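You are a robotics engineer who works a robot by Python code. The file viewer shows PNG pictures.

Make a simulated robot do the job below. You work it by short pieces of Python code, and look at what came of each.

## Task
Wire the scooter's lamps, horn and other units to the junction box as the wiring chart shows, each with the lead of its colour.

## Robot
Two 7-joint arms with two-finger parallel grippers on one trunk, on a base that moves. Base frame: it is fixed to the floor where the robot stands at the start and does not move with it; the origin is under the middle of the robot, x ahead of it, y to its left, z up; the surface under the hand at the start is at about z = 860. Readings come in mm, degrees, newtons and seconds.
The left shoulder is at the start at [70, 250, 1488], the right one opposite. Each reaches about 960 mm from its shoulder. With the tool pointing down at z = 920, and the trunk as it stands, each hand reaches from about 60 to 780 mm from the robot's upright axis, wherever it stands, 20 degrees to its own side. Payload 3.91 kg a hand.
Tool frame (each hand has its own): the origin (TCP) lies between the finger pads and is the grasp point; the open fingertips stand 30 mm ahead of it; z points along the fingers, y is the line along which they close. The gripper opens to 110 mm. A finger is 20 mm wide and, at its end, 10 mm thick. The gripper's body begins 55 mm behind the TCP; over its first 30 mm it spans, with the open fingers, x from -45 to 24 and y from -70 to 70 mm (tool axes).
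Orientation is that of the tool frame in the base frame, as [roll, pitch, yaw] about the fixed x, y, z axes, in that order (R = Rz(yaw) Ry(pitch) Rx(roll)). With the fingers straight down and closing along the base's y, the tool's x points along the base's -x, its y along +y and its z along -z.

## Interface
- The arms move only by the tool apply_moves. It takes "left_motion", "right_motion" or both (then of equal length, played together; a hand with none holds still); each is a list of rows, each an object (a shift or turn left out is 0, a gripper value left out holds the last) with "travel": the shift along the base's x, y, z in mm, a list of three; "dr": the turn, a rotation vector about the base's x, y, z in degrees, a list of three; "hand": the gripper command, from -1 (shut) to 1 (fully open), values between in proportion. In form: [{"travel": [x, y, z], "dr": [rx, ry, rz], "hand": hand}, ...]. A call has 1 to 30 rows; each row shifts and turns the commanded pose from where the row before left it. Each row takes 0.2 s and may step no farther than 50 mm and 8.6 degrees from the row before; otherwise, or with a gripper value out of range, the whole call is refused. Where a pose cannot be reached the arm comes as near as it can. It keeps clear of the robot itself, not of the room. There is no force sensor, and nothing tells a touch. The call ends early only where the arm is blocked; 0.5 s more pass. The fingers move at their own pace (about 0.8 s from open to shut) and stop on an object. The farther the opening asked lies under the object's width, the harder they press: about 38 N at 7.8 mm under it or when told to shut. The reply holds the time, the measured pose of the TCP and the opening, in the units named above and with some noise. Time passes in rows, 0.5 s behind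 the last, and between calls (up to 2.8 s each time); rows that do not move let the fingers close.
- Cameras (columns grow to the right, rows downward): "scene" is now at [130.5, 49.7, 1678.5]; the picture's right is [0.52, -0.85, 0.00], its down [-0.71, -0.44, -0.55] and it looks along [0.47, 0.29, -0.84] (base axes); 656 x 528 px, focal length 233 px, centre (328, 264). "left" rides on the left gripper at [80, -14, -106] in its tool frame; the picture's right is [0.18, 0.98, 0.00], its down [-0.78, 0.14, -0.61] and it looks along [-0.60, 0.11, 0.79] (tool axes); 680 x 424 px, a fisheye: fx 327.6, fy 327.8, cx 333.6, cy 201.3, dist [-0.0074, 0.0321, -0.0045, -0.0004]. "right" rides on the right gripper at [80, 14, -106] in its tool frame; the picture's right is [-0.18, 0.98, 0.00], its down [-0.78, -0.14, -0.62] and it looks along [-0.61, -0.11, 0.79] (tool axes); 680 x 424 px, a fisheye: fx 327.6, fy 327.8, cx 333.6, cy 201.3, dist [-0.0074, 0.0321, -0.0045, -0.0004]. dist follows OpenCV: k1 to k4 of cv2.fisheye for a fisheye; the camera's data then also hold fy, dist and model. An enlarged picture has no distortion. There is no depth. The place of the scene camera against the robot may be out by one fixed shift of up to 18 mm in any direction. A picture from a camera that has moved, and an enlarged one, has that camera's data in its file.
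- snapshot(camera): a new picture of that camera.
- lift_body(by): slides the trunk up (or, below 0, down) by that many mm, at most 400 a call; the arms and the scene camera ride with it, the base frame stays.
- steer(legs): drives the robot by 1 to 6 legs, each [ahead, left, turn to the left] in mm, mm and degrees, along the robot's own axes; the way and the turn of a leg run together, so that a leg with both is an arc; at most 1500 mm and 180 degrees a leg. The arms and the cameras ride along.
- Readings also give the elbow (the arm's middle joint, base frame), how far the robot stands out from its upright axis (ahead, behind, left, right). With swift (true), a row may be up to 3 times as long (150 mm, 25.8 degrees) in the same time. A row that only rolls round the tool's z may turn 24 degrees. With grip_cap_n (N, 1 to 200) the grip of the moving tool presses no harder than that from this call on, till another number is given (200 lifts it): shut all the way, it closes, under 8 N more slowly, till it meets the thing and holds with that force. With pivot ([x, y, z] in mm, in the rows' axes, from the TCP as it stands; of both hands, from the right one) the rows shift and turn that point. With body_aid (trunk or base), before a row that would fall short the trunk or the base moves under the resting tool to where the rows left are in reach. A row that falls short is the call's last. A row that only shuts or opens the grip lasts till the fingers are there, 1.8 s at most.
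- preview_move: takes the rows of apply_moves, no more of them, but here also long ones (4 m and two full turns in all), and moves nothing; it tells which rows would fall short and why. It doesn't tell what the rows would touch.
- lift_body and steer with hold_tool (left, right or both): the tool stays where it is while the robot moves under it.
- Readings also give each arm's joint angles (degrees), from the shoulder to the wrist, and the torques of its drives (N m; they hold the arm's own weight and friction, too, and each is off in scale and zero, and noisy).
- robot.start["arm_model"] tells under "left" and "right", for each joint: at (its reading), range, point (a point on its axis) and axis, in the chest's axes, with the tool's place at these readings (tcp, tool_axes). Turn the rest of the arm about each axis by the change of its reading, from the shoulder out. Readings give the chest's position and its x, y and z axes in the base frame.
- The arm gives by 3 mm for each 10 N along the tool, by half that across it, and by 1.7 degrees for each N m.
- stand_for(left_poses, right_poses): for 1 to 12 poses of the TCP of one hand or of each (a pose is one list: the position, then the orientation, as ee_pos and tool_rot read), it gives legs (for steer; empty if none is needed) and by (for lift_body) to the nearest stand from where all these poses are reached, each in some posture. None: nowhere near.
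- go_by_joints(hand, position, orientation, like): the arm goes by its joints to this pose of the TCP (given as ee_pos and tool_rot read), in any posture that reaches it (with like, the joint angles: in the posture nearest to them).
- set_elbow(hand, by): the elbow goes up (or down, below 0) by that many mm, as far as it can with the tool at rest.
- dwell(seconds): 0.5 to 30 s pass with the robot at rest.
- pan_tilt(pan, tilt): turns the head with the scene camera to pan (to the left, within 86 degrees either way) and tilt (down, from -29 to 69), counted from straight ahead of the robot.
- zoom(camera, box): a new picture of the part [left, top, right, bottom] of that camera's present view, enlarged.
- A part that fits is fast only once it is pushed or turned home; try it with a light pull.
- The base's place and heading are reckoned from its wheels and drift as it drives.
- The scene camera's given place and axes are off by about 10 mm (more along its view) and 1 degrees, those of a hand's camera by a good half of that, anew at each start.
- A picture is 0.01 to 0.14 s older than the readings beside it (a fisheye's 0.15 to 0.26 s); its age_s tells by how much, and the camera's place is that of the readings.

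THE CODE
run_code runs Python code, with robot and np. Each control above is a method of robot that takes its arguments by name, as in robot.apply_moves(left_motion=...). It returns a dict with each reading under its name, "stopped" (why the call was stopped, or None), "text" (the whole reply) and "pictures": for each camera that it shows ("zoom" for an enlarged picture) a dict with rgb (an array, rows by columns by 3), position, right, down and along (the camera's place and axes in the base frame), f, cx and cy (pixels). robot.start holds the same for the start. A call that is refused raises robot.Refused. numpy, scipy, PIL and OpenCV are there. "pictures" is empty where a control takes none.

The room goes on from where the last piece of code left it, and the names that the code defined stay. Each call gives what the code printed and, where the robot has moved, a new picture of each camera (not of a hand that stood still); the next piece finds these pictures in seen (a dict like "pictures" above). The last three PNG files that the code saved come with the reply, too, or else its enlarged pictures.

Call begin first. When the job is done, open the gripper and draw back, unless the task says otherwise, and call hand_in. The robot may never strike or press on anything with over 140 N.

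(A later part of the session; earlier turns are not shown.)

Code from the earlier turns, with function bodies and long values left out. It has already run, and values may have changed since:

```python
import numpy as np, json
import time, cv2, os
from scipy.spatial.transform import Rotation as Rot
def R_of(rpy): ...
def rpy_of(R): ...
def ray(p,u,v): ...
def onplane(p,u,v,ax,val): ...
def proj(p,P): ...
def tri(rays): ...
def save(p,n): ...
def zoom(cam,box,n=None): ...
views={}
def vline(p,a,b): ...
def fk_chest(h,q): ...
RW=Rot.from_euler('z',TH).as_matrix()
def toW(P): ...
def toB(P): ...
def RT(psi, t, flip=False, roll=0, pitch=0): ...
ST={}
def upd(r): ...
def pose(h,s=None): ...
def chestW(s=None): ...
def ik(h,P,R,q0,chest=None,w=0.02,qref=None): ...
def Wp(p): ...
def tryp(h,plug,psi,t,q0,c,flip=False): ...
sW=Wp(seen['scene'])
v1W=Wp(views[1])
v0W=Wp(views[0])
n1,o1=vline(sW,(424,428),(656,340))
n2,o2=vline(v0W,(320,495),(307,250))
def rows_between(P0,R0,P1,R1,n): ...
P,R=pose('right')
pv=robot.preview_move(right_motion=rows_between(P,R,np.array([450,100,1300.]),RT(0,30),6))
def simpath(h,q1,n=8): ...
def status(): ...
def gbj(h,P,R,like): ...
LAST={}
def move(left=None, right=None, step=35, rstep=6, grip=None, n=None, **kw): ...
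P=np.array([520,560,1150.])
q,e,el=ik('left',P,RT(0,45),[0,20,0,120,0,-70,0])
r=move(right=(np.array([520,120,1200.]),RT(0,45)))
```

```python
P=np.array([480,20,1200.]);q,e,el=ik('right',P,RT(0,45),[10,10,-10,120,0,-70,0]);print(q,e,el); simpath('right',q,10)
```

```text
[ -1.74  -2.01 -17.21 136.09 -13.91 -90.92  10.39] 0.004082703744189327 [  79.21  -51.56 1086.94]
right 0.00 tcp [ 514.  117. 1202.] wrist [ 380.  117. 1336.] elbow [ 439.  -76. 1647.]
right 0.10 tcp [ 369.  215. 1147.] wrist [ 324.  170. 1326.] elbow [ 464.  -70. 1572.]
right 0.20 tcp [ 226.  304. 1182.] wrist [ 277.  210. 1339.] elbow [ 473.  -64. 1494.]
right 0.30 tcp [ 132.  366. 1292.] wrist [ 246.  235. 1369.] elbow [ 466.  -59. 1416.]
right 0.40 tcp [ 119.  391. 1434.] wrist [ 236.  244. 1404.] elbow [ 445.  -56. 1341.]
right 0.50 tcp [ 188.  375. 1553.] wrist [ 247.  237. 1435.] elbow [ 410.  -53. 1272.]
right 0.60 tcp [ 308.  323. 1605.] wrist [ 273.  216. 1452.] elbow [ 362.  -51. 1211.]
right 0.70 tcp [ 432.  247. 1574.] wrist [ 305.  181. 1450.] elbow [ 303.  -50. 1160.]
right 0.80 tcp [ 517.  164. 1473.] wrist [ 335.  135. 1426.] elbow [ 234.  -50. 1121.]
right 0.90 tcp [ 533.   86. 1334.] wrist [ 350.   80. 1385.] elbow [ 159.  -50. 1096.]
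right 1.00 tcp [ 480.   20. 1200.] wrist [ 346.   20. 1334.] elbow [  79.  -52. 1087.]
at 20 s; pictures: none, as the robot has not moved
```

```python
def fkW(h,q):
    c,C=chestW();P,R,pts,_=fk_chest(h,q);U,_,Vt=np.linalg.svd(C@R);return C@P+c,U@Vt
qc=np.array([114,2,-140,120,45,-35,125.]); simpath('right',qc,6)
P,R=fkW('right',qc); print(P,rpy_of(R))
r=gbj('right',P,R,qc); status()
```

```text
right 0.00 tcp [ 514.  117. 1202.] wrist [ 380.  117. 1336.] elbow [ 439.  -76. 1647.]
right 0.17 tcp [ 435.   99. 1155.] wrist [ 383.  122. 1337.] elbow [ 440.  -76. 1645.]
right 0.33 tcp [ 360.  131. 1149.] wrist [ 387.  127. 1337.] elbow [ 441.  -75. 1643.]
right 0.50 tcp [ 333.  193. 1167.] wrist [ 390.  131. 1337.] elbow [ 442.  -74. 1641.]
right 0.67 tcp [ 364.  244. 1185.] wrist [ 393.  136. 1338.] elbow [ 442.  -74. 1639.]
right 0.83 tcp [ 424.  249. 1184.] wrist [ 397.  141. 1339.] elbow [ 443.  -73. 1637.]
right 1.00 tcp [ 466.  199. 1169.] wrist [ 400.  146. 1339.] elbow [ 444.  -72. 1635.]
[ 465.74  198.84 1168.95] [ 170.48   24.68 -162.93]
left P [ 520.   559.8 1150.7] rpy [180.   44.9 179.8] w 110.0 q [ -6.  25.   8. 125.  23. -74.   8.] el [  48.  602. 1127.]
right P [ 466.   198.9 1166.8] rpy [ 170.4   24.6 -163.2] w 109.7 q [ 111.    5. -137.  121.   46.  -39.  121.] el [ 449.  -94. 1620.]
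chest [   6.  181. 1486.] t 25.0 stopped None
at 25 s; pictures: scene, right
```

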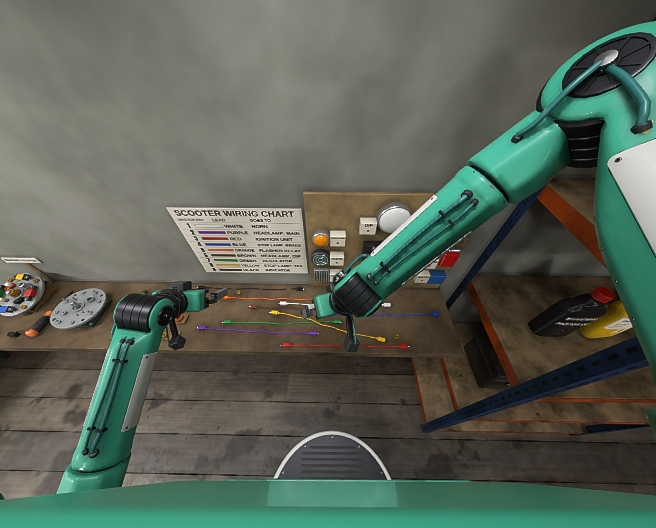

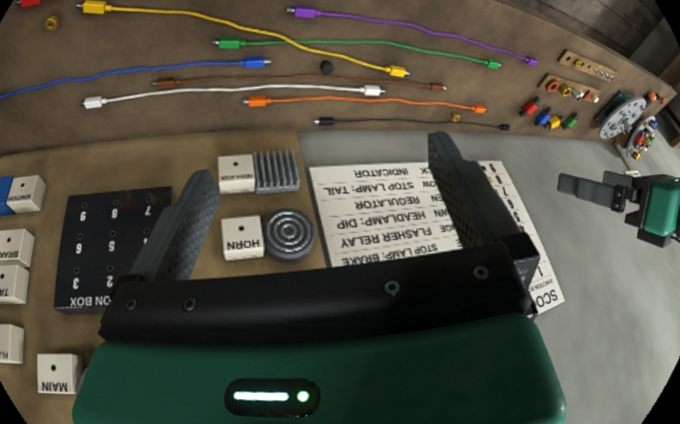

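```python
r=move(right=(np.array([540,170,1150.]),RT(0,45))); status()
for i in range(4):
    r=upd(robot.set_elbow(hand='right',by=-140)); print(np.round(toW(ST['right_elbow'])),np.round(ST['right_joint angles']),r['stopped'])
status()
```

```text
left P [ 520.2  559.9 1150.5] rpy [180.   44.9 179.8] w 110.0 q [ -6.  25.   8. 125.  23. -74.   8.] el [  49.  599. 1125.]
right P [ 540.2  169.3 1152.6] rpy [-179.4   45.  -179.4] w 109.7 q [  95.    9. -129.  114.   34.  -75.  127.] el [ 469. -122. 1515.]
chest [   6.  181. 1488.] t 26.7 stopped None
[ 435. -194. 1370.] [  73.   20. -105.  114.   22.  -88.  103.] None
[ 356. -194. 1231.] [ 48.  21. -78. 114.   7. -94.  79.] None
[ 162.  -42. 1102.] [ 11.  -2. -38. 114. -22. -87.  33.] None
[ 159.  -38. 1097.] [ 10.  -3. -38. 114. -22. -87.  32.] None
left P [ 520.2  559.7 1150.6] rpy [180.   44.9 179.8] w 110.0 q [ -6.  25.   8. 125.  23. -74.   8.] el [  51.  599. 1125.]
right P [ 540.2  169.1 1151.9] rpy [-179.5   45.1 -179.3] w 109.7 q [ 10.  -3. -38. 114. -22. -87.  32.] el [ 159.  -38. 1097.]
chest [   5.  181. 1488.] t 32.1 stopped None
at 32 s; pictures: scene, right
```

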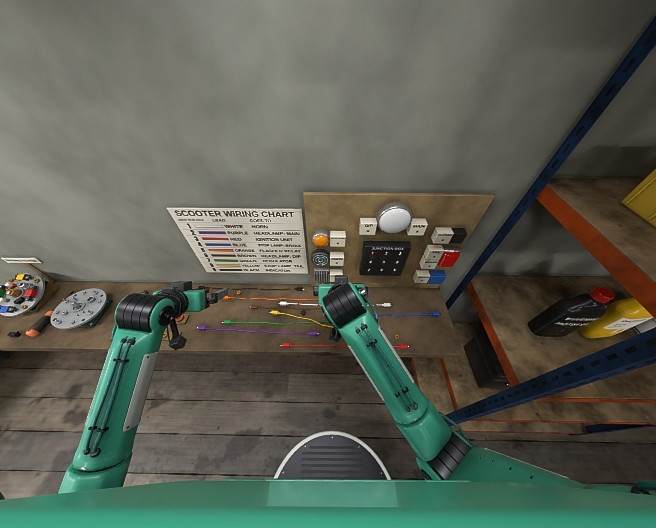

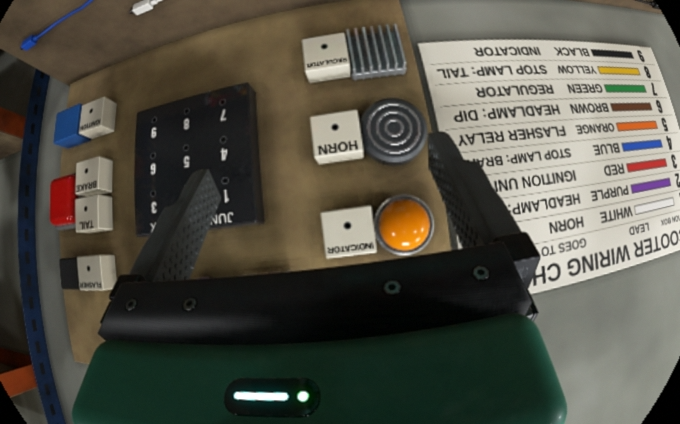

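```python
def snap(cam):
    p=Wp(robot.snapshot(camera=cam)['pictures'][cam]); p['cam']=cam; return p
def zoomW(cam,box,n=None):
    p=Wp(zoom(cam,box,n)); p['cam']=cam; return p
r=move(right=(np.array([520,-40,1130.]),RT(0,45))); status()
A=snap('right'); save(A,'a.png')
r=move(right=(np.array([520,20,1050.]),RT(0,50))); status()
B=snap('right'); save(B,'b.png')
```

```text
left P [ 520.5  558.2 1150.8] rpy [180.   44.9 179.8] w 110.0 q [ -6.  25.   8. 125.  23. -74.   8.] el [  51.  600. 1126.]
right P [ 521.9  -39.1 1131.1] rpy [179.8  45.  179.7] w 109.7 q [ -1.  19. -18. 126.  -0. -78.  26.] el [  85. -194. 1104.]
chest [   4.  179. 1488.] t 34.4 stopped None
left P [ 519.8  559.7 1150.3] rpy [180.   44.9 179.8] w 110.0 q [ -6.  25.   8. 125.  23. -74.   8.] el [  49.  599. 1125.]
right P [ 518.7   18.4 1048.9] rpy [179.9  49.8 179.9] w 109.7 q [ -6.  13. -24. 116. -15. -61.  32.] el [  50. -154. 1096.]
chest [   5.  180. 1488.] t 36.1 stopped None
at 36 s; pictures: scene, right, a.png, b.png
```

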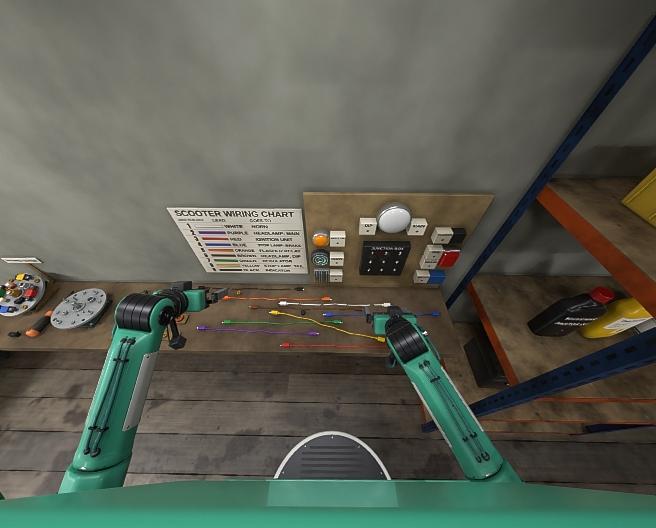

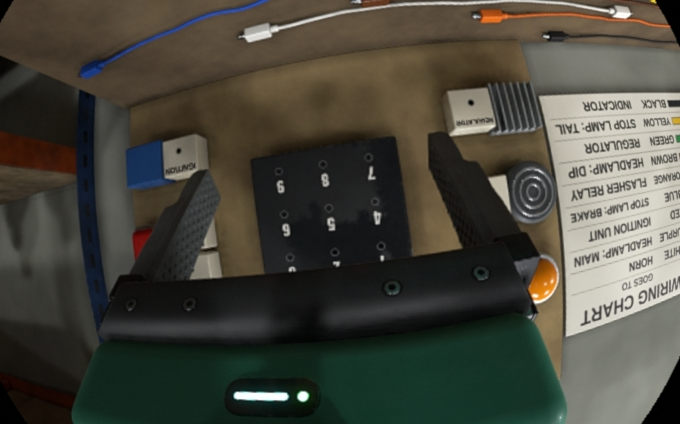

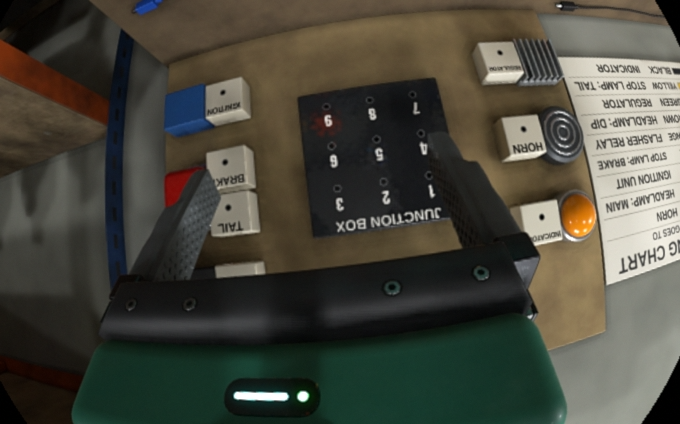

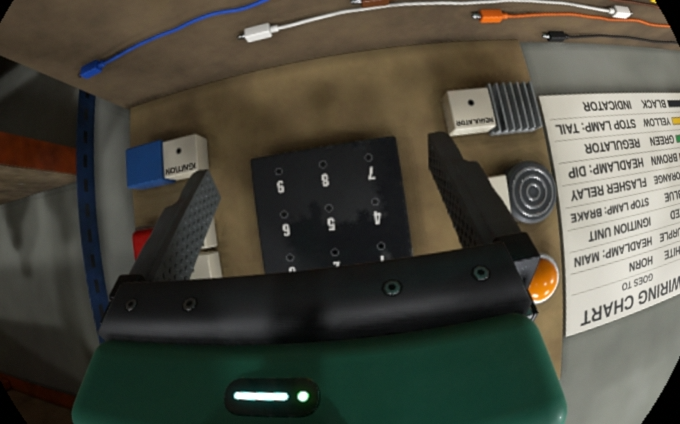

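```python
pa=dict(j9=(326,106),j8=(370,100),j7=(413,95),j6=(331,146),j5=(377,140),j4=(421,135),j3=(337,188),j2=(384,181),j1=(429,175),reg=(500,52),ign=(227,93))
pb_=dict(j9=(278,171),j8=(323,164),j7=(368,157),j6=(284,215),j5=(329,208),j4=(375,201),j3=(290,258),j2=(335,252),j1=(381,245),reg=(471,102),ign=(179,151))
SK={}
for k in pa:
    P,e=tri([ray(A,*pa[k]),ray(B,*pb_[k])]); SK[k]=P; print(k,P,e)
z=zoomW('right',[300,180,360,240],'a.png'); print({a:b for a,b in z.items() if a!='rgb'})
z=zoomW('right',[440,70,500,130],'b.png'); print({a:b for a,b in z.items() if a!='rgb'})
z=zoomW('right',[228,2,288,62],'c.png'); print({a:b for a,b in z.items() if a!='rgb'})
```

```text
j9 [ 715.7   -57.7  1002.32] [1.0249051169625756, 1.0249051169625787]
j8 [ 718.54   -9.79 1002.29] [1.121120508012382, 1.1211205080125106]
j7 [ 720.37   37.57 1002.15] [1.66575595804475, 1.665755958044728]
j6 [ 716.21  -57.75 1048.57] [0.5470979165041722, 0.5470979165040926]
j5 [ 720.2    -9.9  1048.13] [1.2504798741638654, 1.2504798741637864]
j4 [ 725.49   37.98 1047.63] [1.4856746081640695, 1.4856746081637844]
j3 [ 714.77  -57.27 1093.71] [0.6548592114196662, 0.6548592114195703]
j2 [ 715.87   -9.61 1093.25] [1.0185980362545495, 1.018598036254529]
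j1 [ 720.42   37.66 1092.86] [1.1780800157857723, 1.178080015785732]
reg [720.88 158.35 956.44] [0.9197569971439173, 0.9197569971440172]
ign [ 710.94 -172.78  960.  ] [2.974757947485184, 2.974757947485153]
{'position': array([ 386.66,   32.75, 1056.8 ]), 'right': array([0.12, 0.98, 0.14]), 'down': array([ 0.03, -0.14,  0.99]), 'along': array([ 0.99, -0.11, -0.05]), 'f': 2536.7, 'cx': 367.6, 'cy': 271.9, 'age_s': 0.228, 'cam': 'right'}
{'position': array([ 386.66,   32.75, 1056.8 ]), 'right': array([0.12, 0.98, 0.14]), 'down': array([ 0.03, -0.14,  0.99]), 'along': array([ 0.99, -0.11, -0.05]), 'f': 2536.7, 'cx': -844.5, 'cy': 1222.2, 'age_s': 0.228, 'cam': 'right'}
{'position': array([ 386.66,   32.75, 1056.8 ]), 'right': array([0.12, 0.98, 0.14]), 'down': array([ 0.03, -0.14,  0.99]), 'along': array([ 0.99, -0.11, -0.05]), 'f': 2536.7, 'cx': 1015.3, 'cy': 1835.3, 'age_s': 0.228, 'cam': 'right'}
at 36 s; pictures: a.png, b.png, c.png
```

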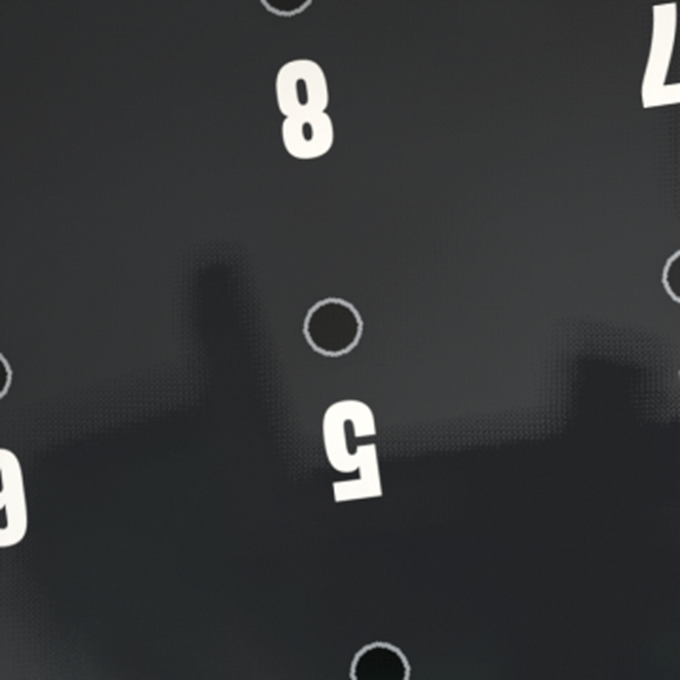

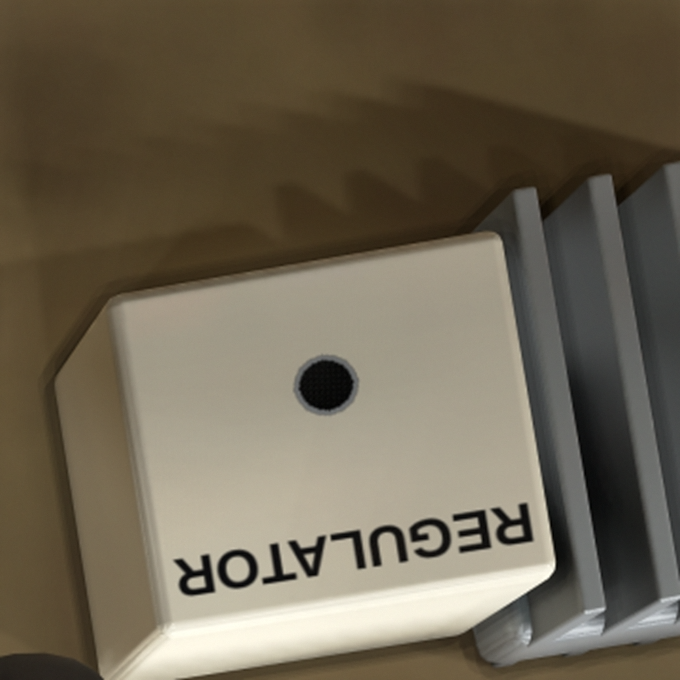

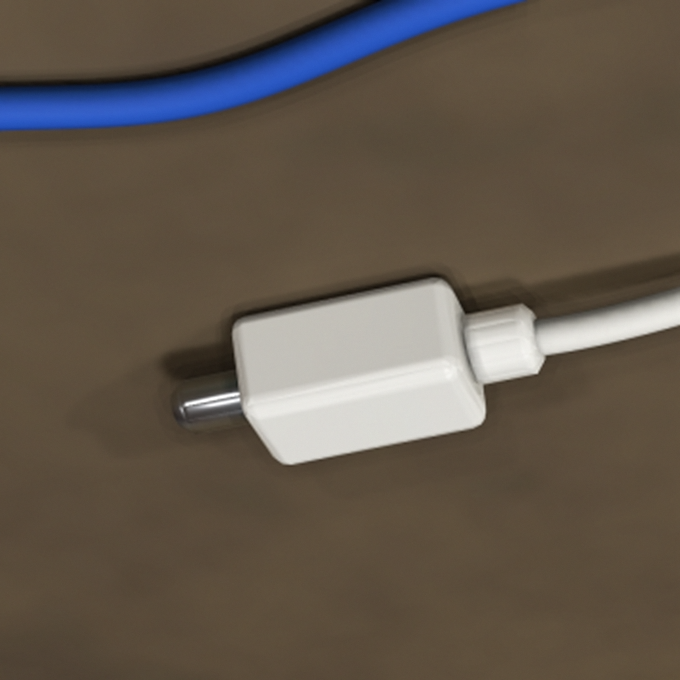

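```python
L=[]
for i in range(6):
    upd(robot.dwell(seconds=0.5)); P,R=pose('right'); L.append(np.r_[P,rpy_of(R)]); print(L[-1],np.round(chestW()[0],1), snap('right')['position'])
T=np.array([520,20,1050.]);RR=RT(0,50)
for i in range(3):
    move(right=(T,RR)); P,R=pose('right'); print(P-T,np.degrees(Rot.from_matrix(R@RR.T).as_rotvec()), snap('right')['position'])
for d in ([0,1,0],[0,1,0],[0,-1,0],[0,-1,0],[0,0,1],[0,0,-1],[1,0,0],[-1,0,0]):
    upd(robot.apply_moves(right_motion=[{'travel':toB(d).tolist()}])); P,R=pose('right'); print(d,P-T)
```

```text
[ 518.48   18.45 1049.    179.9    49.8   179.9 ] [   4.5  180.3 1488.4] [ 386.55   32.67 1056.9 ]
[ 518.46   18.35 1048.9   179.9    49.8   179.9 ] [   4.6  180.2 1488.4] [ 386.55   32.67 1056.9 ]
[ 518.46   18.35 1048.9   179.9    49.8   179.9 ] [   4.6  180.1 1488.4] [ 386.55   32.67 1056.9 ]
[ 518.46   18.35 1048.9   179.9    49.8   179.9 ] [   4.6  180.1 1488.4] [ 386.55   32.67 1056.9 ]
[ 518.46   18.35 1048.9   179.9    49.8   179.7 ] [   4.6  180.1 1488.4] [ 386.55   32.67 1056.9 ]
[ 518.46   18.35 1048.9   179.9    49.8   179.8 ] [   4.6  180.1 1488.4] [ 386.55   32.67 1056.9 ]
[-1.7   0.31  1.  ] [ 0.  -0.2  0.4] [ 388.33   35.3  1057.1 ]
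[ 1.97  0.37 -0.9 ] [-0.  -0.3 -0.1] [ 389.44   35.82 1056.2 ]
[-1.4   0.25  1.1 ] [-0.06  0.4  -0.18] [ 387.57   36.15 1058.2 ]
[0, 1, 0] [-0.96  1.6   0.1 ]
[0, 1, 0] [-0.91  1.89  1.3 ]
[0, -1, 0] [-1.53  1.29  0.5 ]
[0, -1, 0] [-1.28  1.55 -0.2 ]
[0, 0, 1] [-1.07  1.01  2.6 ]
[0, 0, -1] [-2.34  0.72 -0.4 ]
[1, 0, 0] [-0.76  1.05  0.7 ]
[-1, 0, 0] [-0.41  0.69  0.9 ]
at 45 s; pictures: scene
```

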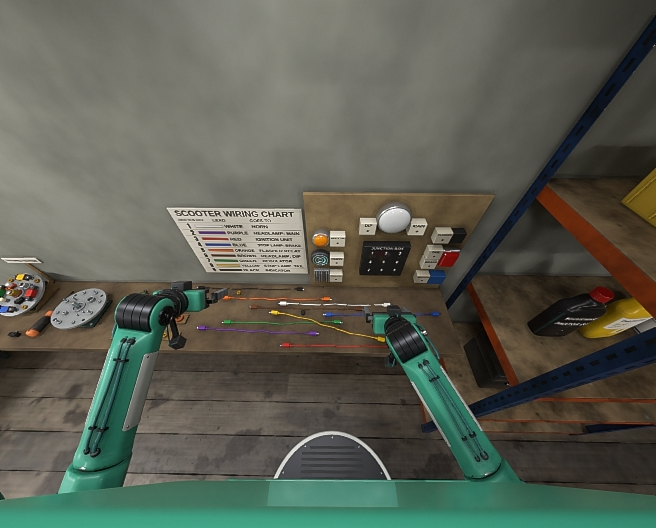

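```python
from scipy import ndimage as ndi
def rectify(p,C,U,V,half,res):
    # plane through C, picture right=U, down=V ; half (mm), res px/mm
    hu,hv=(half,half) if np.isscalar(half) else half
    gu=np.arange(-hu*res,hu*res+1)/res;gv=np.arange(-hv*res,hv*res+1)/res
    a,b=np.meshgrid(gu,gv)
    P=np.array(C,float)+a[...,None]*np.array(U,float)+b[...,None]*np.array(V,float)
    uv=proj(p,P.reshape(-1,3)).reshape(a.shape+(2,)).astype(np.float32)
    return cv2.remap(np.ascontiguousarray(p['rgb']),uv[...,0]-0.5,uv[...,1]-0.5,cv2.INTER_LINEAR),gu,gv
def zoom_at(cam,P,full,half=28,n=None):
    u,v=proj(full,P)[0]
    if not(8<u<672 and 8<v<416): return None
    hh=half
    box=[max(0,u-hh),max(0,v-hh),min(680,u+hh),min(424,v+hh)]
    return zoomW(cam,box,n)
def ring_kernel(res,r0=3.25):
    n=int(5*res);a,b=np.meshgrid(np.arange(-n,n+1)/res,np.arange(-n,n+1)/res);rr=np.hypot(a,b)
    ring=np.exp(-((rr-(r0+0.3))/0.22)**2);inn=np.exp(-((rr-(r0-0.55))/0.35)**2)
    return (ring/ring.sum()-inn/inn.sum()).astype(np.float32)
def find_sock(z,C,half=12,res=10):
    im,gu,gv=rectify(z,C,[0,-1,0],[0,0,-1],half+5,res)
    g=np.log(im.astype(np.float32).mean(2)+15)
    best=None
    for r0 in(3.1,3.25,3.4):
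        s=cv2.matchTemplate(g,ring_kernel(res,r0),cv2.TM_CCORR)
        j,i=np.unravel_index(s.argmax(),s.shape)
        if best is None or s[j,i]>best[0]: best=(s[j,i],s,j,i,r0)
    sc,s,j,i,r0=best
    di=dj=0
    if 0<i<s.shape[1]-1 and 0<j<s.shape[0]-1:
        di=0.5*(s[j,i-1]-s[j,i+1])/(s[j,i-1]-2*sc+s[j,i+1]);dj=0.5*(s[j-1,i]-s[j+1,i])/(s[j-1,i]-2*sc+s[j+1,i])
    a=(i+di)/res-half;b=(j+dj)/res-half
    P=np.array(C,float)+np.array([0,-a,-b])
    cv2.circle(im,(int((a+half+5)*res),int((b+half+5)*res)),int(4.6*res),(255,0,0),1)
    return P,float(sc),r0,im
for d in ([0,0,0],[0,1,0],[0,1,0],[0,-1,0],[0,-1,0],[0,0,1],[0,0,-1],[1,0,0],[-1,0,0]):
    upd(robot.apply_moves(right_motion=[{'travel':toB(d).tolist()}])); P,R=pose('right')
    f=snap('right'); z=zoom_at('right',SK['j5'],f); Q,sc,r0,im=find_sock(z,SK['j5'])
    print(d,P-T,f['position'],np.round(f['along']*1000,1),Q,round(sc,2),r0,proj(z,Q))
save(im,'a.png')
```

```text
[0, 0, 0] [-0.52  1.22  1.1 ] [ 387.92   35.88 1059.9 ] [ 992.5 -112.6  -48. ] [ 720.2    -8.   1049.41] 1.09 3.25 [[358.9  343.31]]
[0, 1, 0] [-1.02  1.3   1.3 ] [ 387.5    36.36 1059.1 ] [ 992.5 -112.   -48.5] [ 720.2    -8.06 1048.13] 1.09 3.25 [[353.4  334.13]]
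[0, 1, 0] [-0.76  2.17  1.7 ] [ 387.04   37.77 1058.8 ] [ 992.2 -113.8  -50.6] [ 720.2    -8.1  1046.87] 1.1 3.25 [[355.64 325.18]]
[0, -1, 0] [-0.65  2.25  1.7 ] [ 387.06   37.86 1058.8 ] [ 992.2 -113.8  -50.6] [ 720.2    -8.77 1046.6 ] 1.1 3.25 [[349.65 323.97]]
[0, -1, 0] [-0.02  0.62  0.7 ] [ 387.17   36.22 1058.4 ] [ 992.1 -114.3  -50.8] [ 720.2   -10.52 1046.19] 1.1 3.25 [[334.08 323.98]]
[0, 0, 1] [-2.42  0.84  2.5 ] [ 385.23   36.15 1060.6 ] [ 992.6 -111.9  -48.8] [ 720.2    -8.53 1049.77] 1.09 3.25 [[353.87 352.16]]
[0, 0, -1] [-0.74  0.54 -0.1 ] [ 386.75   35.58 1060.2 ] [ 992.3 -114.1  -48.9] [ 720.2    -9.75 1048.92] 1.09 3.25 [[344.7  348.82]]
[1, 0, 0] [ 0.01  1.93 -0.1 ] [ 388.25   36.03 1058.7 ] [ 992.6 -111.8  -48.1] [ 720.2    -7.73 1048.3 ] 1.09 3.25 [[357.49 336.63]]
[-1, 0, 0] [-1.46 -0.04  0.9 ] [ 387.63   35.93 1059.4 ] [ 992.4 -112.   -49.7] [ 720.2    -8.95 1048.17] 1.09 3.25 [[350.4  335.42]]
at 49 s; pictures: scene, a.png
```

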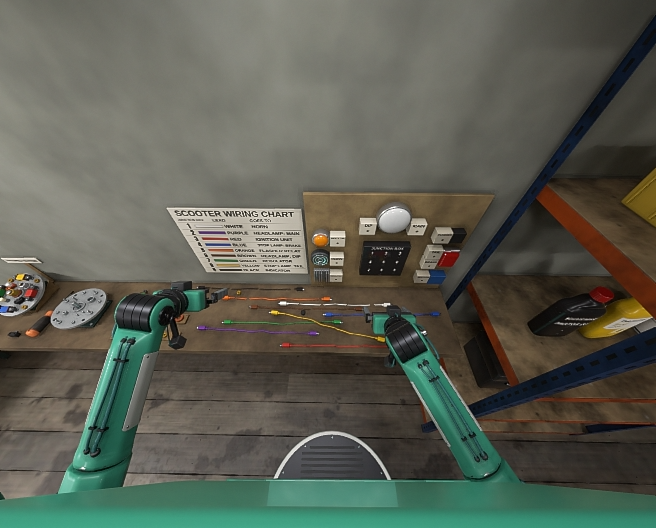

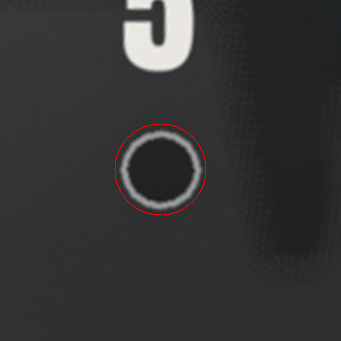

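```python
for k,uv in dict(horn=(524,128),ind=(541,216),brake=(224,162),tail=(226,207),ign=(227,93)).items():
    SK[k]=onplane(A,*uv,0,718); print(k,SK[k])
r=move(right=(np.array([500,-20,1290.]),RT(0,50))); status()
C_=snap('right'); save(C_,'a.png')
```

```text
horn [ 718.    158.29 1056.2 ]
ind [ 718.    156.62 1154.25]
brake [ 718.   -180.12 1044.31]
tail [ 718.   -181.43 1095.65]
ign [ 718.   -173.19  958.25]
left P [ 519.7  559.6 1150.4] rpy [180.   44.9 179.8] w 110.0 q [ -6.  25.   8. 125.  23. -74.   8.] el [  49.  599. 1125.]
right P [ 501.   -20.3 1289.8] rpy [-179.9   50.1 -179.9] w 109.7 q [  13.   12.  -17.  141.   -1. -103.   21.] el [ 178. -147. 1113.]
chest [   5.  180. 1488.] t 51.2 stopped None
at 51 s; pictures: scene, right, a.png
```

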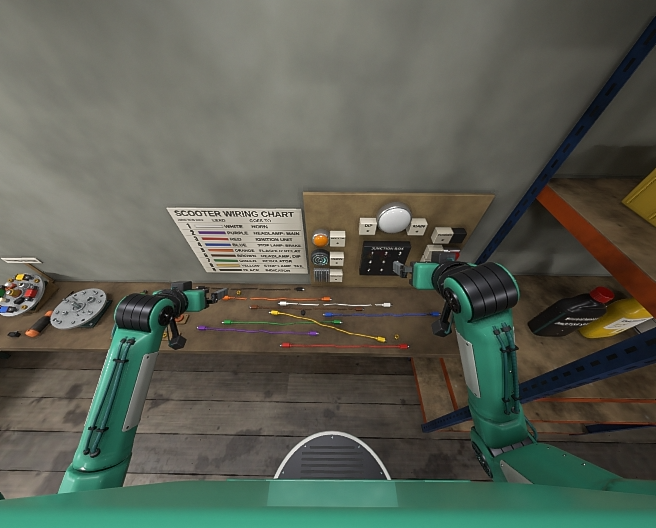

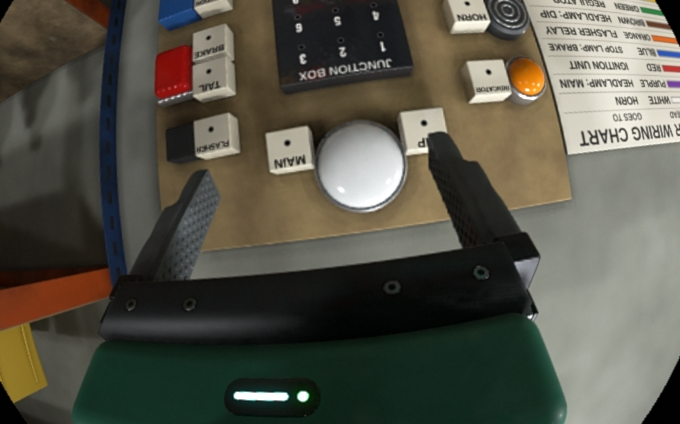

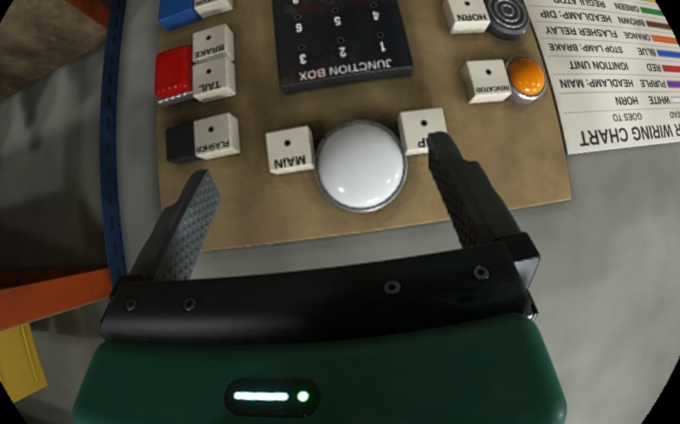

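```python
for k,uv in dict(main=(287,143),dip=(423,123),flash=(211,129)).items():
    SK[k]=onplane(C_,*uv,0,718); print(k,SK[k])
def camR(p):
    U,_,Vt=np.linalg.svd(np.stack([p['right'],p['down'],p['along']],1)); return U@Vt
def hidden(cam,u,v):
    return v>(300-0.11*(u-100) if cam=='right' else 200+0.14*(u-70))-25
OBS=[]
def observe(cam,keys=None,half=12,thr=0.45):
    f=snap(cam); o=[]
    for k in keys or SK:
        u,v=proj(f,SK[k])[0]
        if not(25<u<655 and 12<v<300) or hidden(cam,u,v): continue
        z=zoom_at(cam,SK[k],f)
        Q,sc,r0,im=find_sock(z,SK[k],half=half)
        if sc>thr:
            uv=proj(z,Q)[0]; o.append((k,(uv[0]-z['cx'])/z['f'],(uv[1]-z['cy'])/z['f'],sc))
    P,R=pose(cam)
    return dict(cam=cam,pos=f['position'],R=camR(f),tP=P,tR=R,obs=o)
t0=time.time()
OBS.append(observe('right')); print(len(OBS[-1]['obs']),time.time()-t0)
for P,R in [((540,-80,1240),RT(0,45)),((520,60,1220),RT(-15,55,roll=15)),((540,-10,1130),RT(0,40)),((540,-100,1120),RT(22,45,roll=-20))]:
    move(right=(np.array(P,float),R)); OBS.append(observe('right')); print(P,[(o[0],round(o[3],2)) for o in OBS[-1]['obs']],np.round(toW(ST['right_elbow'])),ST['stopped'])
```

```text
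main [ 718.    -86.52 1210.75]
dip [ 718.     65.71 1211.24]
flash [ 718.   -179.51 1175.12]
10 13.281062364578247
(540, -80, 1240) [('j6', 1.72), ('j5', 2.02), ('j4', 1.84), ('j3', 1.57), ('j2', 1.91), ('j1', 1.81), ('horn', 1.49), ('ind', 1.7), ('brake', 1.46), ('tail', 1.34), ('main', 1.11), ('dip', 1.49), ('flash', 1.38)] [ 161. -189. 1116.] None
(520, 60, 1220) [('j9', 1.32), ('j8', 1.31), ('j6', 1.61), ('j5', 1.61), ('j4', 1.56), ('j3', 1.41), ('j2', 1.35), ('j1', 1.26), ('ign', 1.22), ('ind', 1.71), ('brake', 1.28), ('tail', 1.42), ('main', 1.3), ('dip', 1.67)] [ 105.  -54. 1090.] None
(540, -10, 1130) [('j9', 1.5), ('j8', 1.59), ('j7', 1.75), ('j6', 1.25), ('j5', 1.26), ('j4', 1.93), ('j3', 1.22), ('j2', 1.24), ('j1', 1.81), ('reg', 1.33), ('ign', 1.27), ('horn', 1.67)] [ 123. -153. 1098.] None
(540, -100, 1120) [('j9', 1.78), ('j8', 0.97), ('j6', 1.74), ('j5', 1.62), ('j4', 1.79), ('j3', 1.69), ('j2', 1.59), ('j1', 1.46), ('reg', 1.23), ('ign', 1.41), ('brake', 1.45), ('tail', 1.01)] [  86. -289. 1150.] None
at 58 s; pictures: scene, right, 179_zoom.png, 180_zoom.png, 181_zoom.png
```

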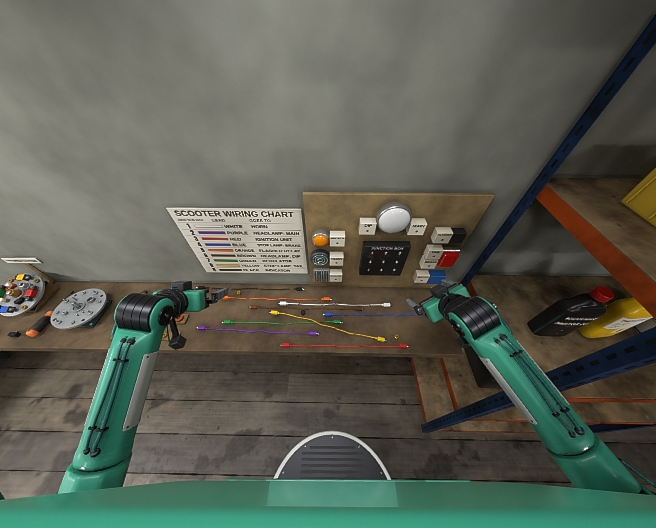

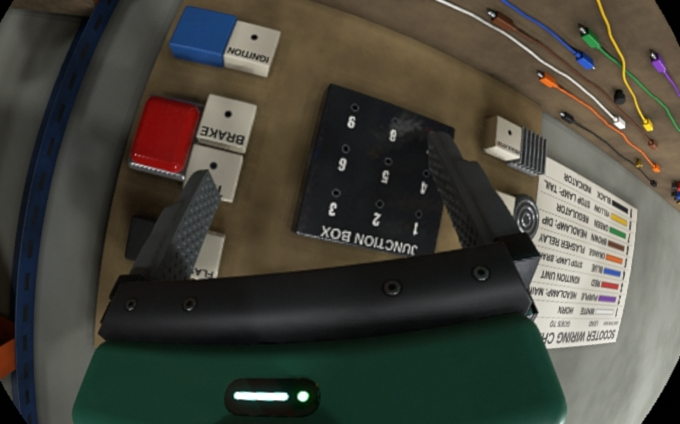

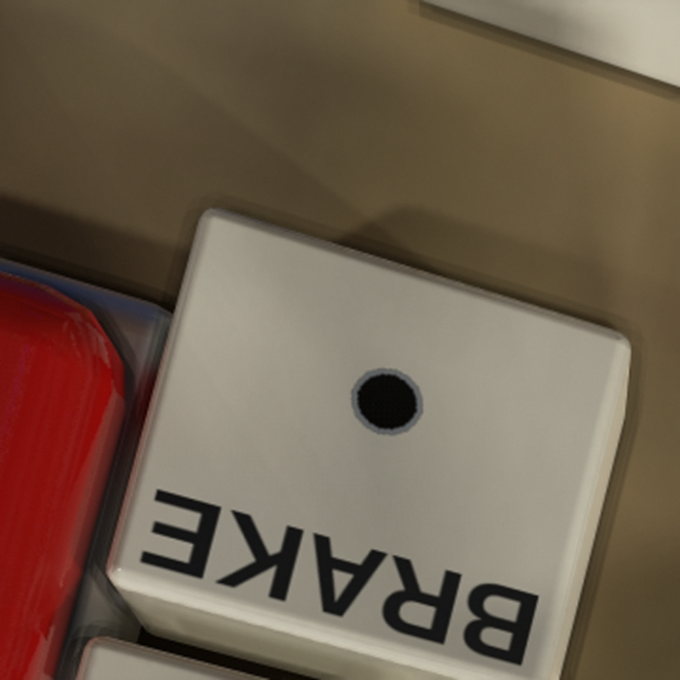

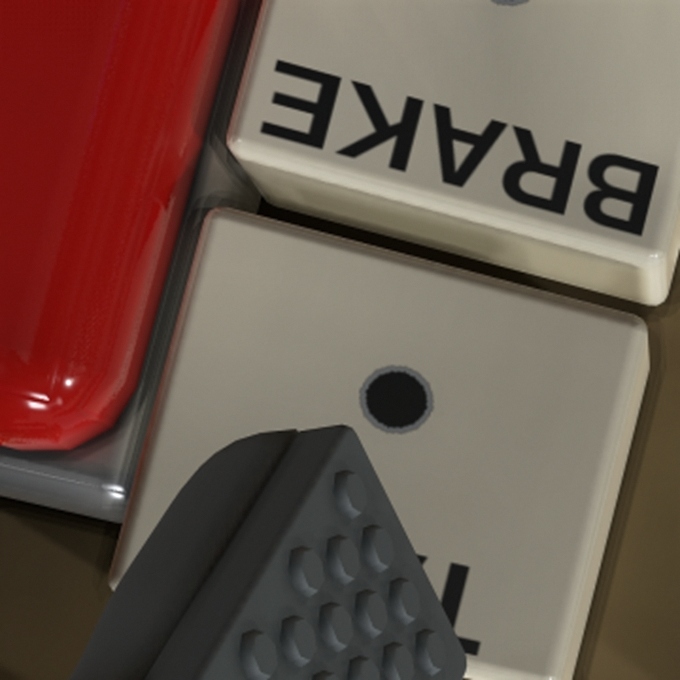

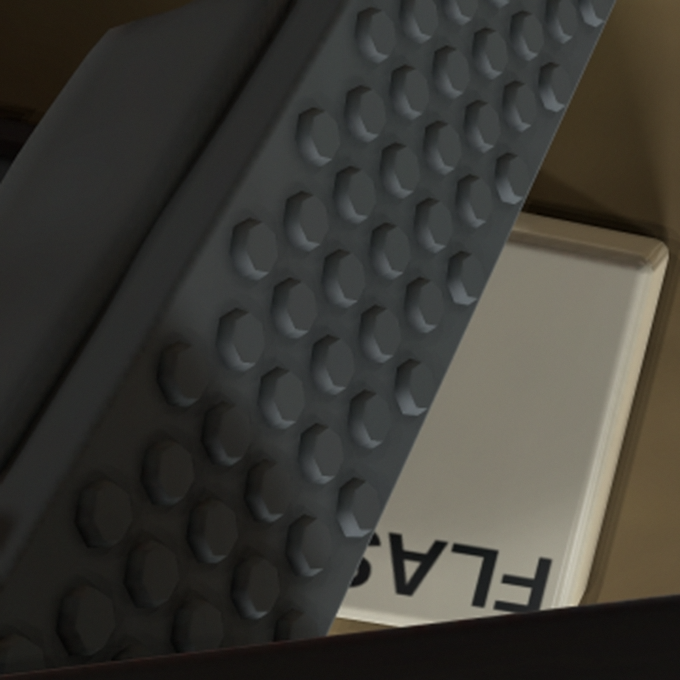

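```python
for P,R in [((600,-10,1080),RT(0,45)),((610,-100,1090),RT(-10,40)),((560,120,1100),RT(-25,45,roll=20)),((590,130,1130),RT(10,55,roll=-25)),((560,60,1030),RT(20,70)),((580,40,1170),RT(-5,25,roll=10)),((600,100,1020),RT(0,50))]:
    move(right=(np.array(P,float),R)); OBS.append(observe('right')); print(P,[(o[0],round(o[3],1)) for o in OBS[-1]['obs']],np.round(toW(ST['right_elbow'])),ST['stopped'])
save(snap('right'),'a.png')
```

```text
(600, -10, 1080) [('j9', 1.2), ('j8', 1.1), ('j7', 1.7), ('j6', 1.2), ('j5', 1.2), ('j4', 1.9), ('j3', 1.5), ('j2', 1.0), ('j1', 1.9), ('reg', 1.3), ('ign', 1.4), ('horn', 1.5), ('brake', 1.4)] [ 139. -136. 1097.] None
(610, -100, 1090) [('j9', 1.6), ('j8', 1.8), ('j7', 1.6), ('j6', 1.0), ('j5', 1.7), ('j4', 1.7), ('j3', 1.6), ('j2', 0.5), ('j1', 1.5), ('reg', 1.2), ('ign', 1.3), ('brake', 1.4), ('tail', 1.4)] [ 150. -164. 1108.] None
(560, 120, 1100) [('j9', 1.7), ('j8', 1.5), ('j7', 1.4), ('j6', 1.6), ('j5', 1.7), ('j4', 1.5), ('j2', 1.6), ('j1', 1.4), ('reg', 1.3), ('horn', 1.6), ('brake', 1.2)] [  98.   -5. 1094.] None
(590, 130, 1130) [('j6', 1.7), ('j5', 1.4), ('j4', 1.7), ('j3', 1.5), ('j2', 1.4), ('j1', 1.3), ('horn', 1.2), ('ind', 1.6), ('brake', 1.2), ('tail', 1.0), ('main', 0.8), ('dip', 1.5)] [ 184. -103. 1106.] None
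(560, 60, 1030) [('j9', 1.1), ('j8', 0.9), ('j7', 1.2), ('j6', 1.1), ('j4', 1.4), ('j2', 1.6), ('j1', 1.9), ('reg', 1.4), ('ign', 1.3), ('horn', 1.3), ('brake', 1.3)] [  87. -213. 1114.] None
(580, 40, 1170) [('j9', 1.3), ('j8', 1.3), ('j7', 1.3), ('j6', 1.5), ('j5', 1.5), ('j4', 1.5), ('j3', 1.6), ('j2', 1.5), ('j1', 1.7), ('reg', 1.3), ('ign', 1.4), ('horn', 1.8), ('brake', 1.3)] [ 245. -179. 1145.] None
(600, 100, 1020) [('j8', 0.7), ('j7', 1.2), ('j5', 1.3), ('j4', 1.5), ('reg', 1.5), ('ign', 1.3), ('brake', 1.0)] [ 187. -158. 1114.] None
at 74 s; pictures: scene, right, a.png
```

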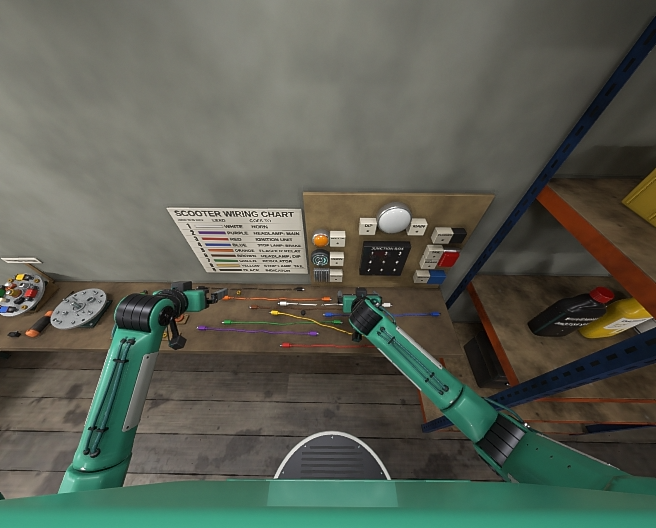

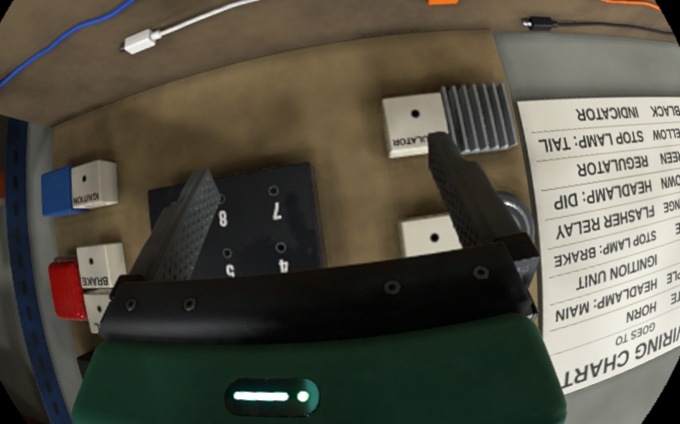

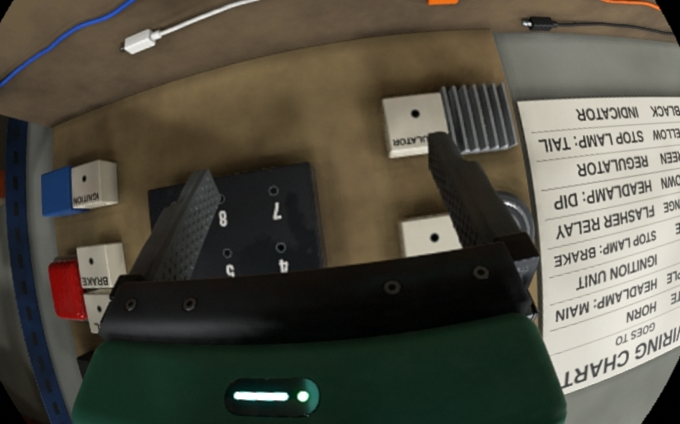

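```python
move(right=(np.array([480,-130,1130.]),RT(0,45))); status()
for P,R in [((560,260,1130),RT(-10,45)),((560,150,1130),RT(0,45)),((570,140,1230),RT(-15,50,roll=15)),((590,120,1060),RT(-25,45,roll=-15))]:
    move(left=(np.array(P,float),R)); OBS.append(observe('left',half=15)); print(P,[(o[0],round(o[3],1)) for o in OBS[-1]['obs']],np.round(toW(ST['left_elbow'])),ST['stopped'])
status()
save(snap('left'),'a.png')
```

```text
left P [ 520.6  557.8 1150.3] rpy [179.9  44.9 179.8] w 110.0 q [ -6.  25.   8. 125.  23. -74.   8.] el [  51.  600. 1128.]
right P [ 478.5 -130.6 1128.2] rpy [179.8  45.2 179.9] w 109.7 q [ -4.  53. -24. 131.  11. -65.  51.] el [  71. -387. 1237.]
chest [   3.  179. 1487.] t 76.4 stopped None
(560, 260, 1130) [('j9', 1.3), ('j8', 1.5), ('j7', 1.5), ('j6', 1.5), ('j5', 1.7), ('j4', 1.5), ('j3', 1.3), ('j2', 1.7), ('reg', 1.4), ('ign', 1.2), ('horn', 1.3), ('brake', 1.5), ('tail', 1.5)] [ 135.  437. 1093.] None
(560, 150, 1130) [('j9', 1.6), ('j8', 1.6), ('j7', 1.5), ('j6', 1.6), ('j5', 1.4), ('j4', 1.2), ('j3', 1.5), ('j1', 0.9), ('reg', 1.3), ('ign', 1.4), ('horn', 1.5), ('brake', 1.2), ('tail', 1.1)] [ 162.  362. 1101.] None
(570, 140, 1230) [('j9', 1.4), ('j8', 1.4), ('j6', 1.7), ('j5', 1.7), ('j4', 1.6), ('j3', 1.6), ('j2', 1.6), ('j1', 1.5), ('ign', 1.5), ('horn', 1.8), ('ind', 1.8), ('brake', 1.3), ('tail', 1.2), ('dip', 1.3)] [ 225.  372. 1122.] None
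(590, 120, 1060) [('j9', 1.6), ('j8', 1.7), ('j7', 1.3), ('j6', 1.5), ('j5', 1.6), ('j4', 1.4), ('reg', 1.4), ('ign', 0.6), ('brake', 1.2)] [ 178.  408. 1101.] None
left P [ 589.8  122.8 1059.8] rpy [-159.3   43.1  169.6] w 110.0 q [ 13.  -2. -32.  95.  11. -60.  14.] el [ 178.  408. 1101.]
right P [ 477.2 -133.1 1127.9] rpy [179.7  45.3 179.8] w 109.7 q [ -5.  53. -24. 131.  10. -65.  52.] el [  70. -384. 1239.]
chest [   5.  177. 1487.] t 84.4 stopped None
at 84 s; pictures: scene, right, left, a.png
```

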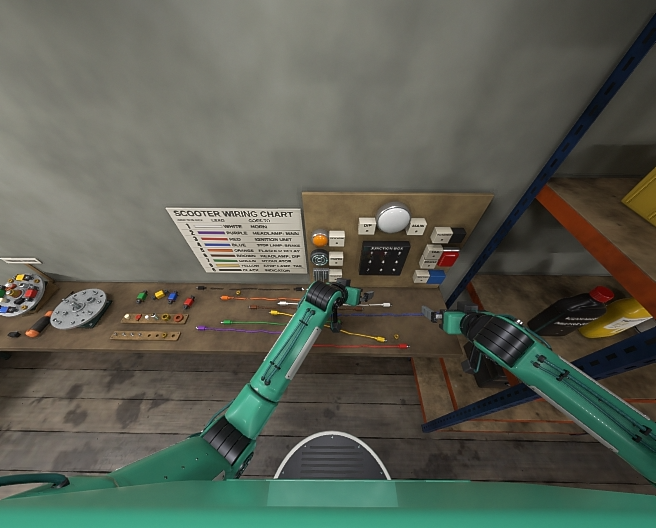

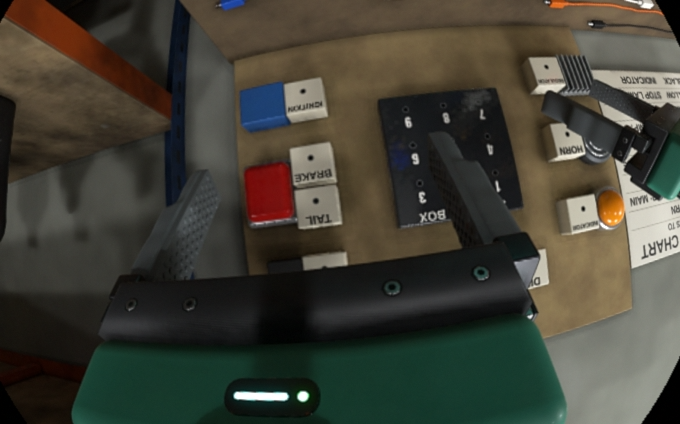

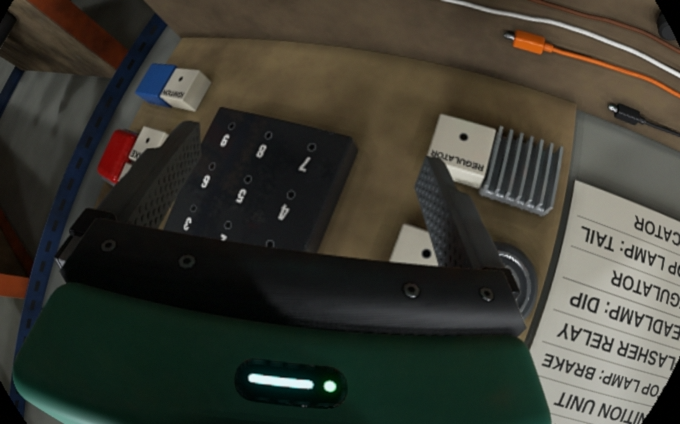

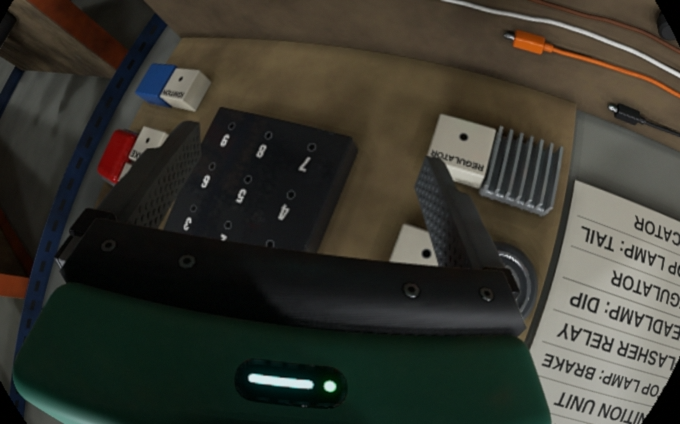

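```python
def rack_clear(q=None,chest=None):
    c,C=chest or chestW();P,R,pts,_=fk_chest('right',ST['right_joint angles'] if q is None else q)
    S_,E,Wr,T_=[C@x+c for x in(pts[1],pts[3],pts[5],P)]
    best=1e9
    for a,b,rad in((S_,E,70),(E,Wr,58),(Wr,T_,70)):
        for s in np.linspace(0,1,12):
            x=a+(b-a)*s
            d=np.hypot(max(275-x[0],0),max(x[1]+342,0))-rad
            best=min(best,d)
    return best
print(rack_clear())
upd(robot.set_elbow(hand='right',by=-150)); status(); print(rack_clear())
for P,R in [((600,170,1130),RT(15,50,roll=20)),((560,100,1290),RT(-15,45)),((610,110,1140),RT(-10,30,roll=-10)),((580,170,1040),RT(-20,65)),((620,150,1010),RT(0,45)),((600,60,1100),RT(-15,45,roll=10))]:
    move(left=(np.array(P,float),R)); OBS.append(observe('left',half=15)); print(P,[(o[0],round(o[3],1)) for o in OBS[-1]['obs']],np.round(toW(ST['left_elbow'])),ST['stopped'])
status()
save(snap('left'),'a.png')
```

```text
48.96874902543004
left P [ 591.1  123.1 1059.6] rpy [-158.7   43.   170.1] w 110.0 q [ 13.  -2. -32.  95.  11. -60.  14.] el [ 177.  408. 1102.]
right P [ 477.1 -132.7 1127.8] rpy [179.7  45.2 179.9] w 109.7 q [-12.   4.   9. 131.  10. -75.  -4.] el [  14. -106. 1096.]
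chest [   5.  177. 1487.] t 86.5 stopped None
135.3075413530475
(600, 170, 1130) [('j8', 1.4), ('j7', 1.4), ('j5', 1.4), ('j4', 1.2), ('reg', 1.4), ('horn', 1.7)] [ 237.  358. 1130.] None
(560, 100, 1290) [('j3', 1.5), ('j2', 1.5), ('j1', 1.4), ('horn', 1.4), ('ind', 1.7), ('brake', 1.3), ('tail', 1.2), ('dip', 1.4), ('flash', 1.3)] [ 284.  346. 1161.] None
(610, 110, 1140) [('j9', 1.4), ('j8', 1.3), ('j7', 1.3), ('j6', 1.1), ('j5', 1.6), ('j4', 1.6), ('j2', 1.4), ('j1', 1.4), ('reg', 1.3), ('ign', 1.5), ('brake', 1.3), ('tail', 1.2)] [ 254.  360. 1138.] None
(580, 170, 1040) [('j9', 1.3), ('j8', 1.3), ('j7', 1.5), ('j6', 0.9), ('j4', 1.5), ('j2', 1.1), ('reg', 1.6), ('ign', 1.3), ('horn', 1.6), ('brake', 1.1), ('tail', 0.9)] [ 129.  464. 1093.] None
(620, 150, 1010) [('j9', 1.6), ('j8', 1.5), ('reg', 1.5)] [ 178.  355. 1109.] None
(600, 60, 1100) [('j9', 1.5), ('j8', 1.4), ('j7', 1.5), ('j6', 1.6), ('j5', 1.3), ('j4', 1.4), ('j1', 1.2), ('reg', 1.3), ('ign', 0.6), ('horn', 1.7), ('brake', 1.2)] [ 246.  361. 1138.] None
left P [ 598.9   58.3 1099.5] rpy [166.   43.7 154.7] w 110.0 q [ 24.  -8. -50.  87. -19. -77.  32.] el [ 246.  361. 1138.]
right P [ 477.2 -132.5 1128.6] rpy [179.7  45.2 179.9] w 109.7 q [-12.   5.   9. 131.  10. -75.  -4.] el [  12. -107. 1095.]
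chest [   4.  176. 1488.] t 96.9 stopped None
at 97 s; pictures: scene, left, a.png
```

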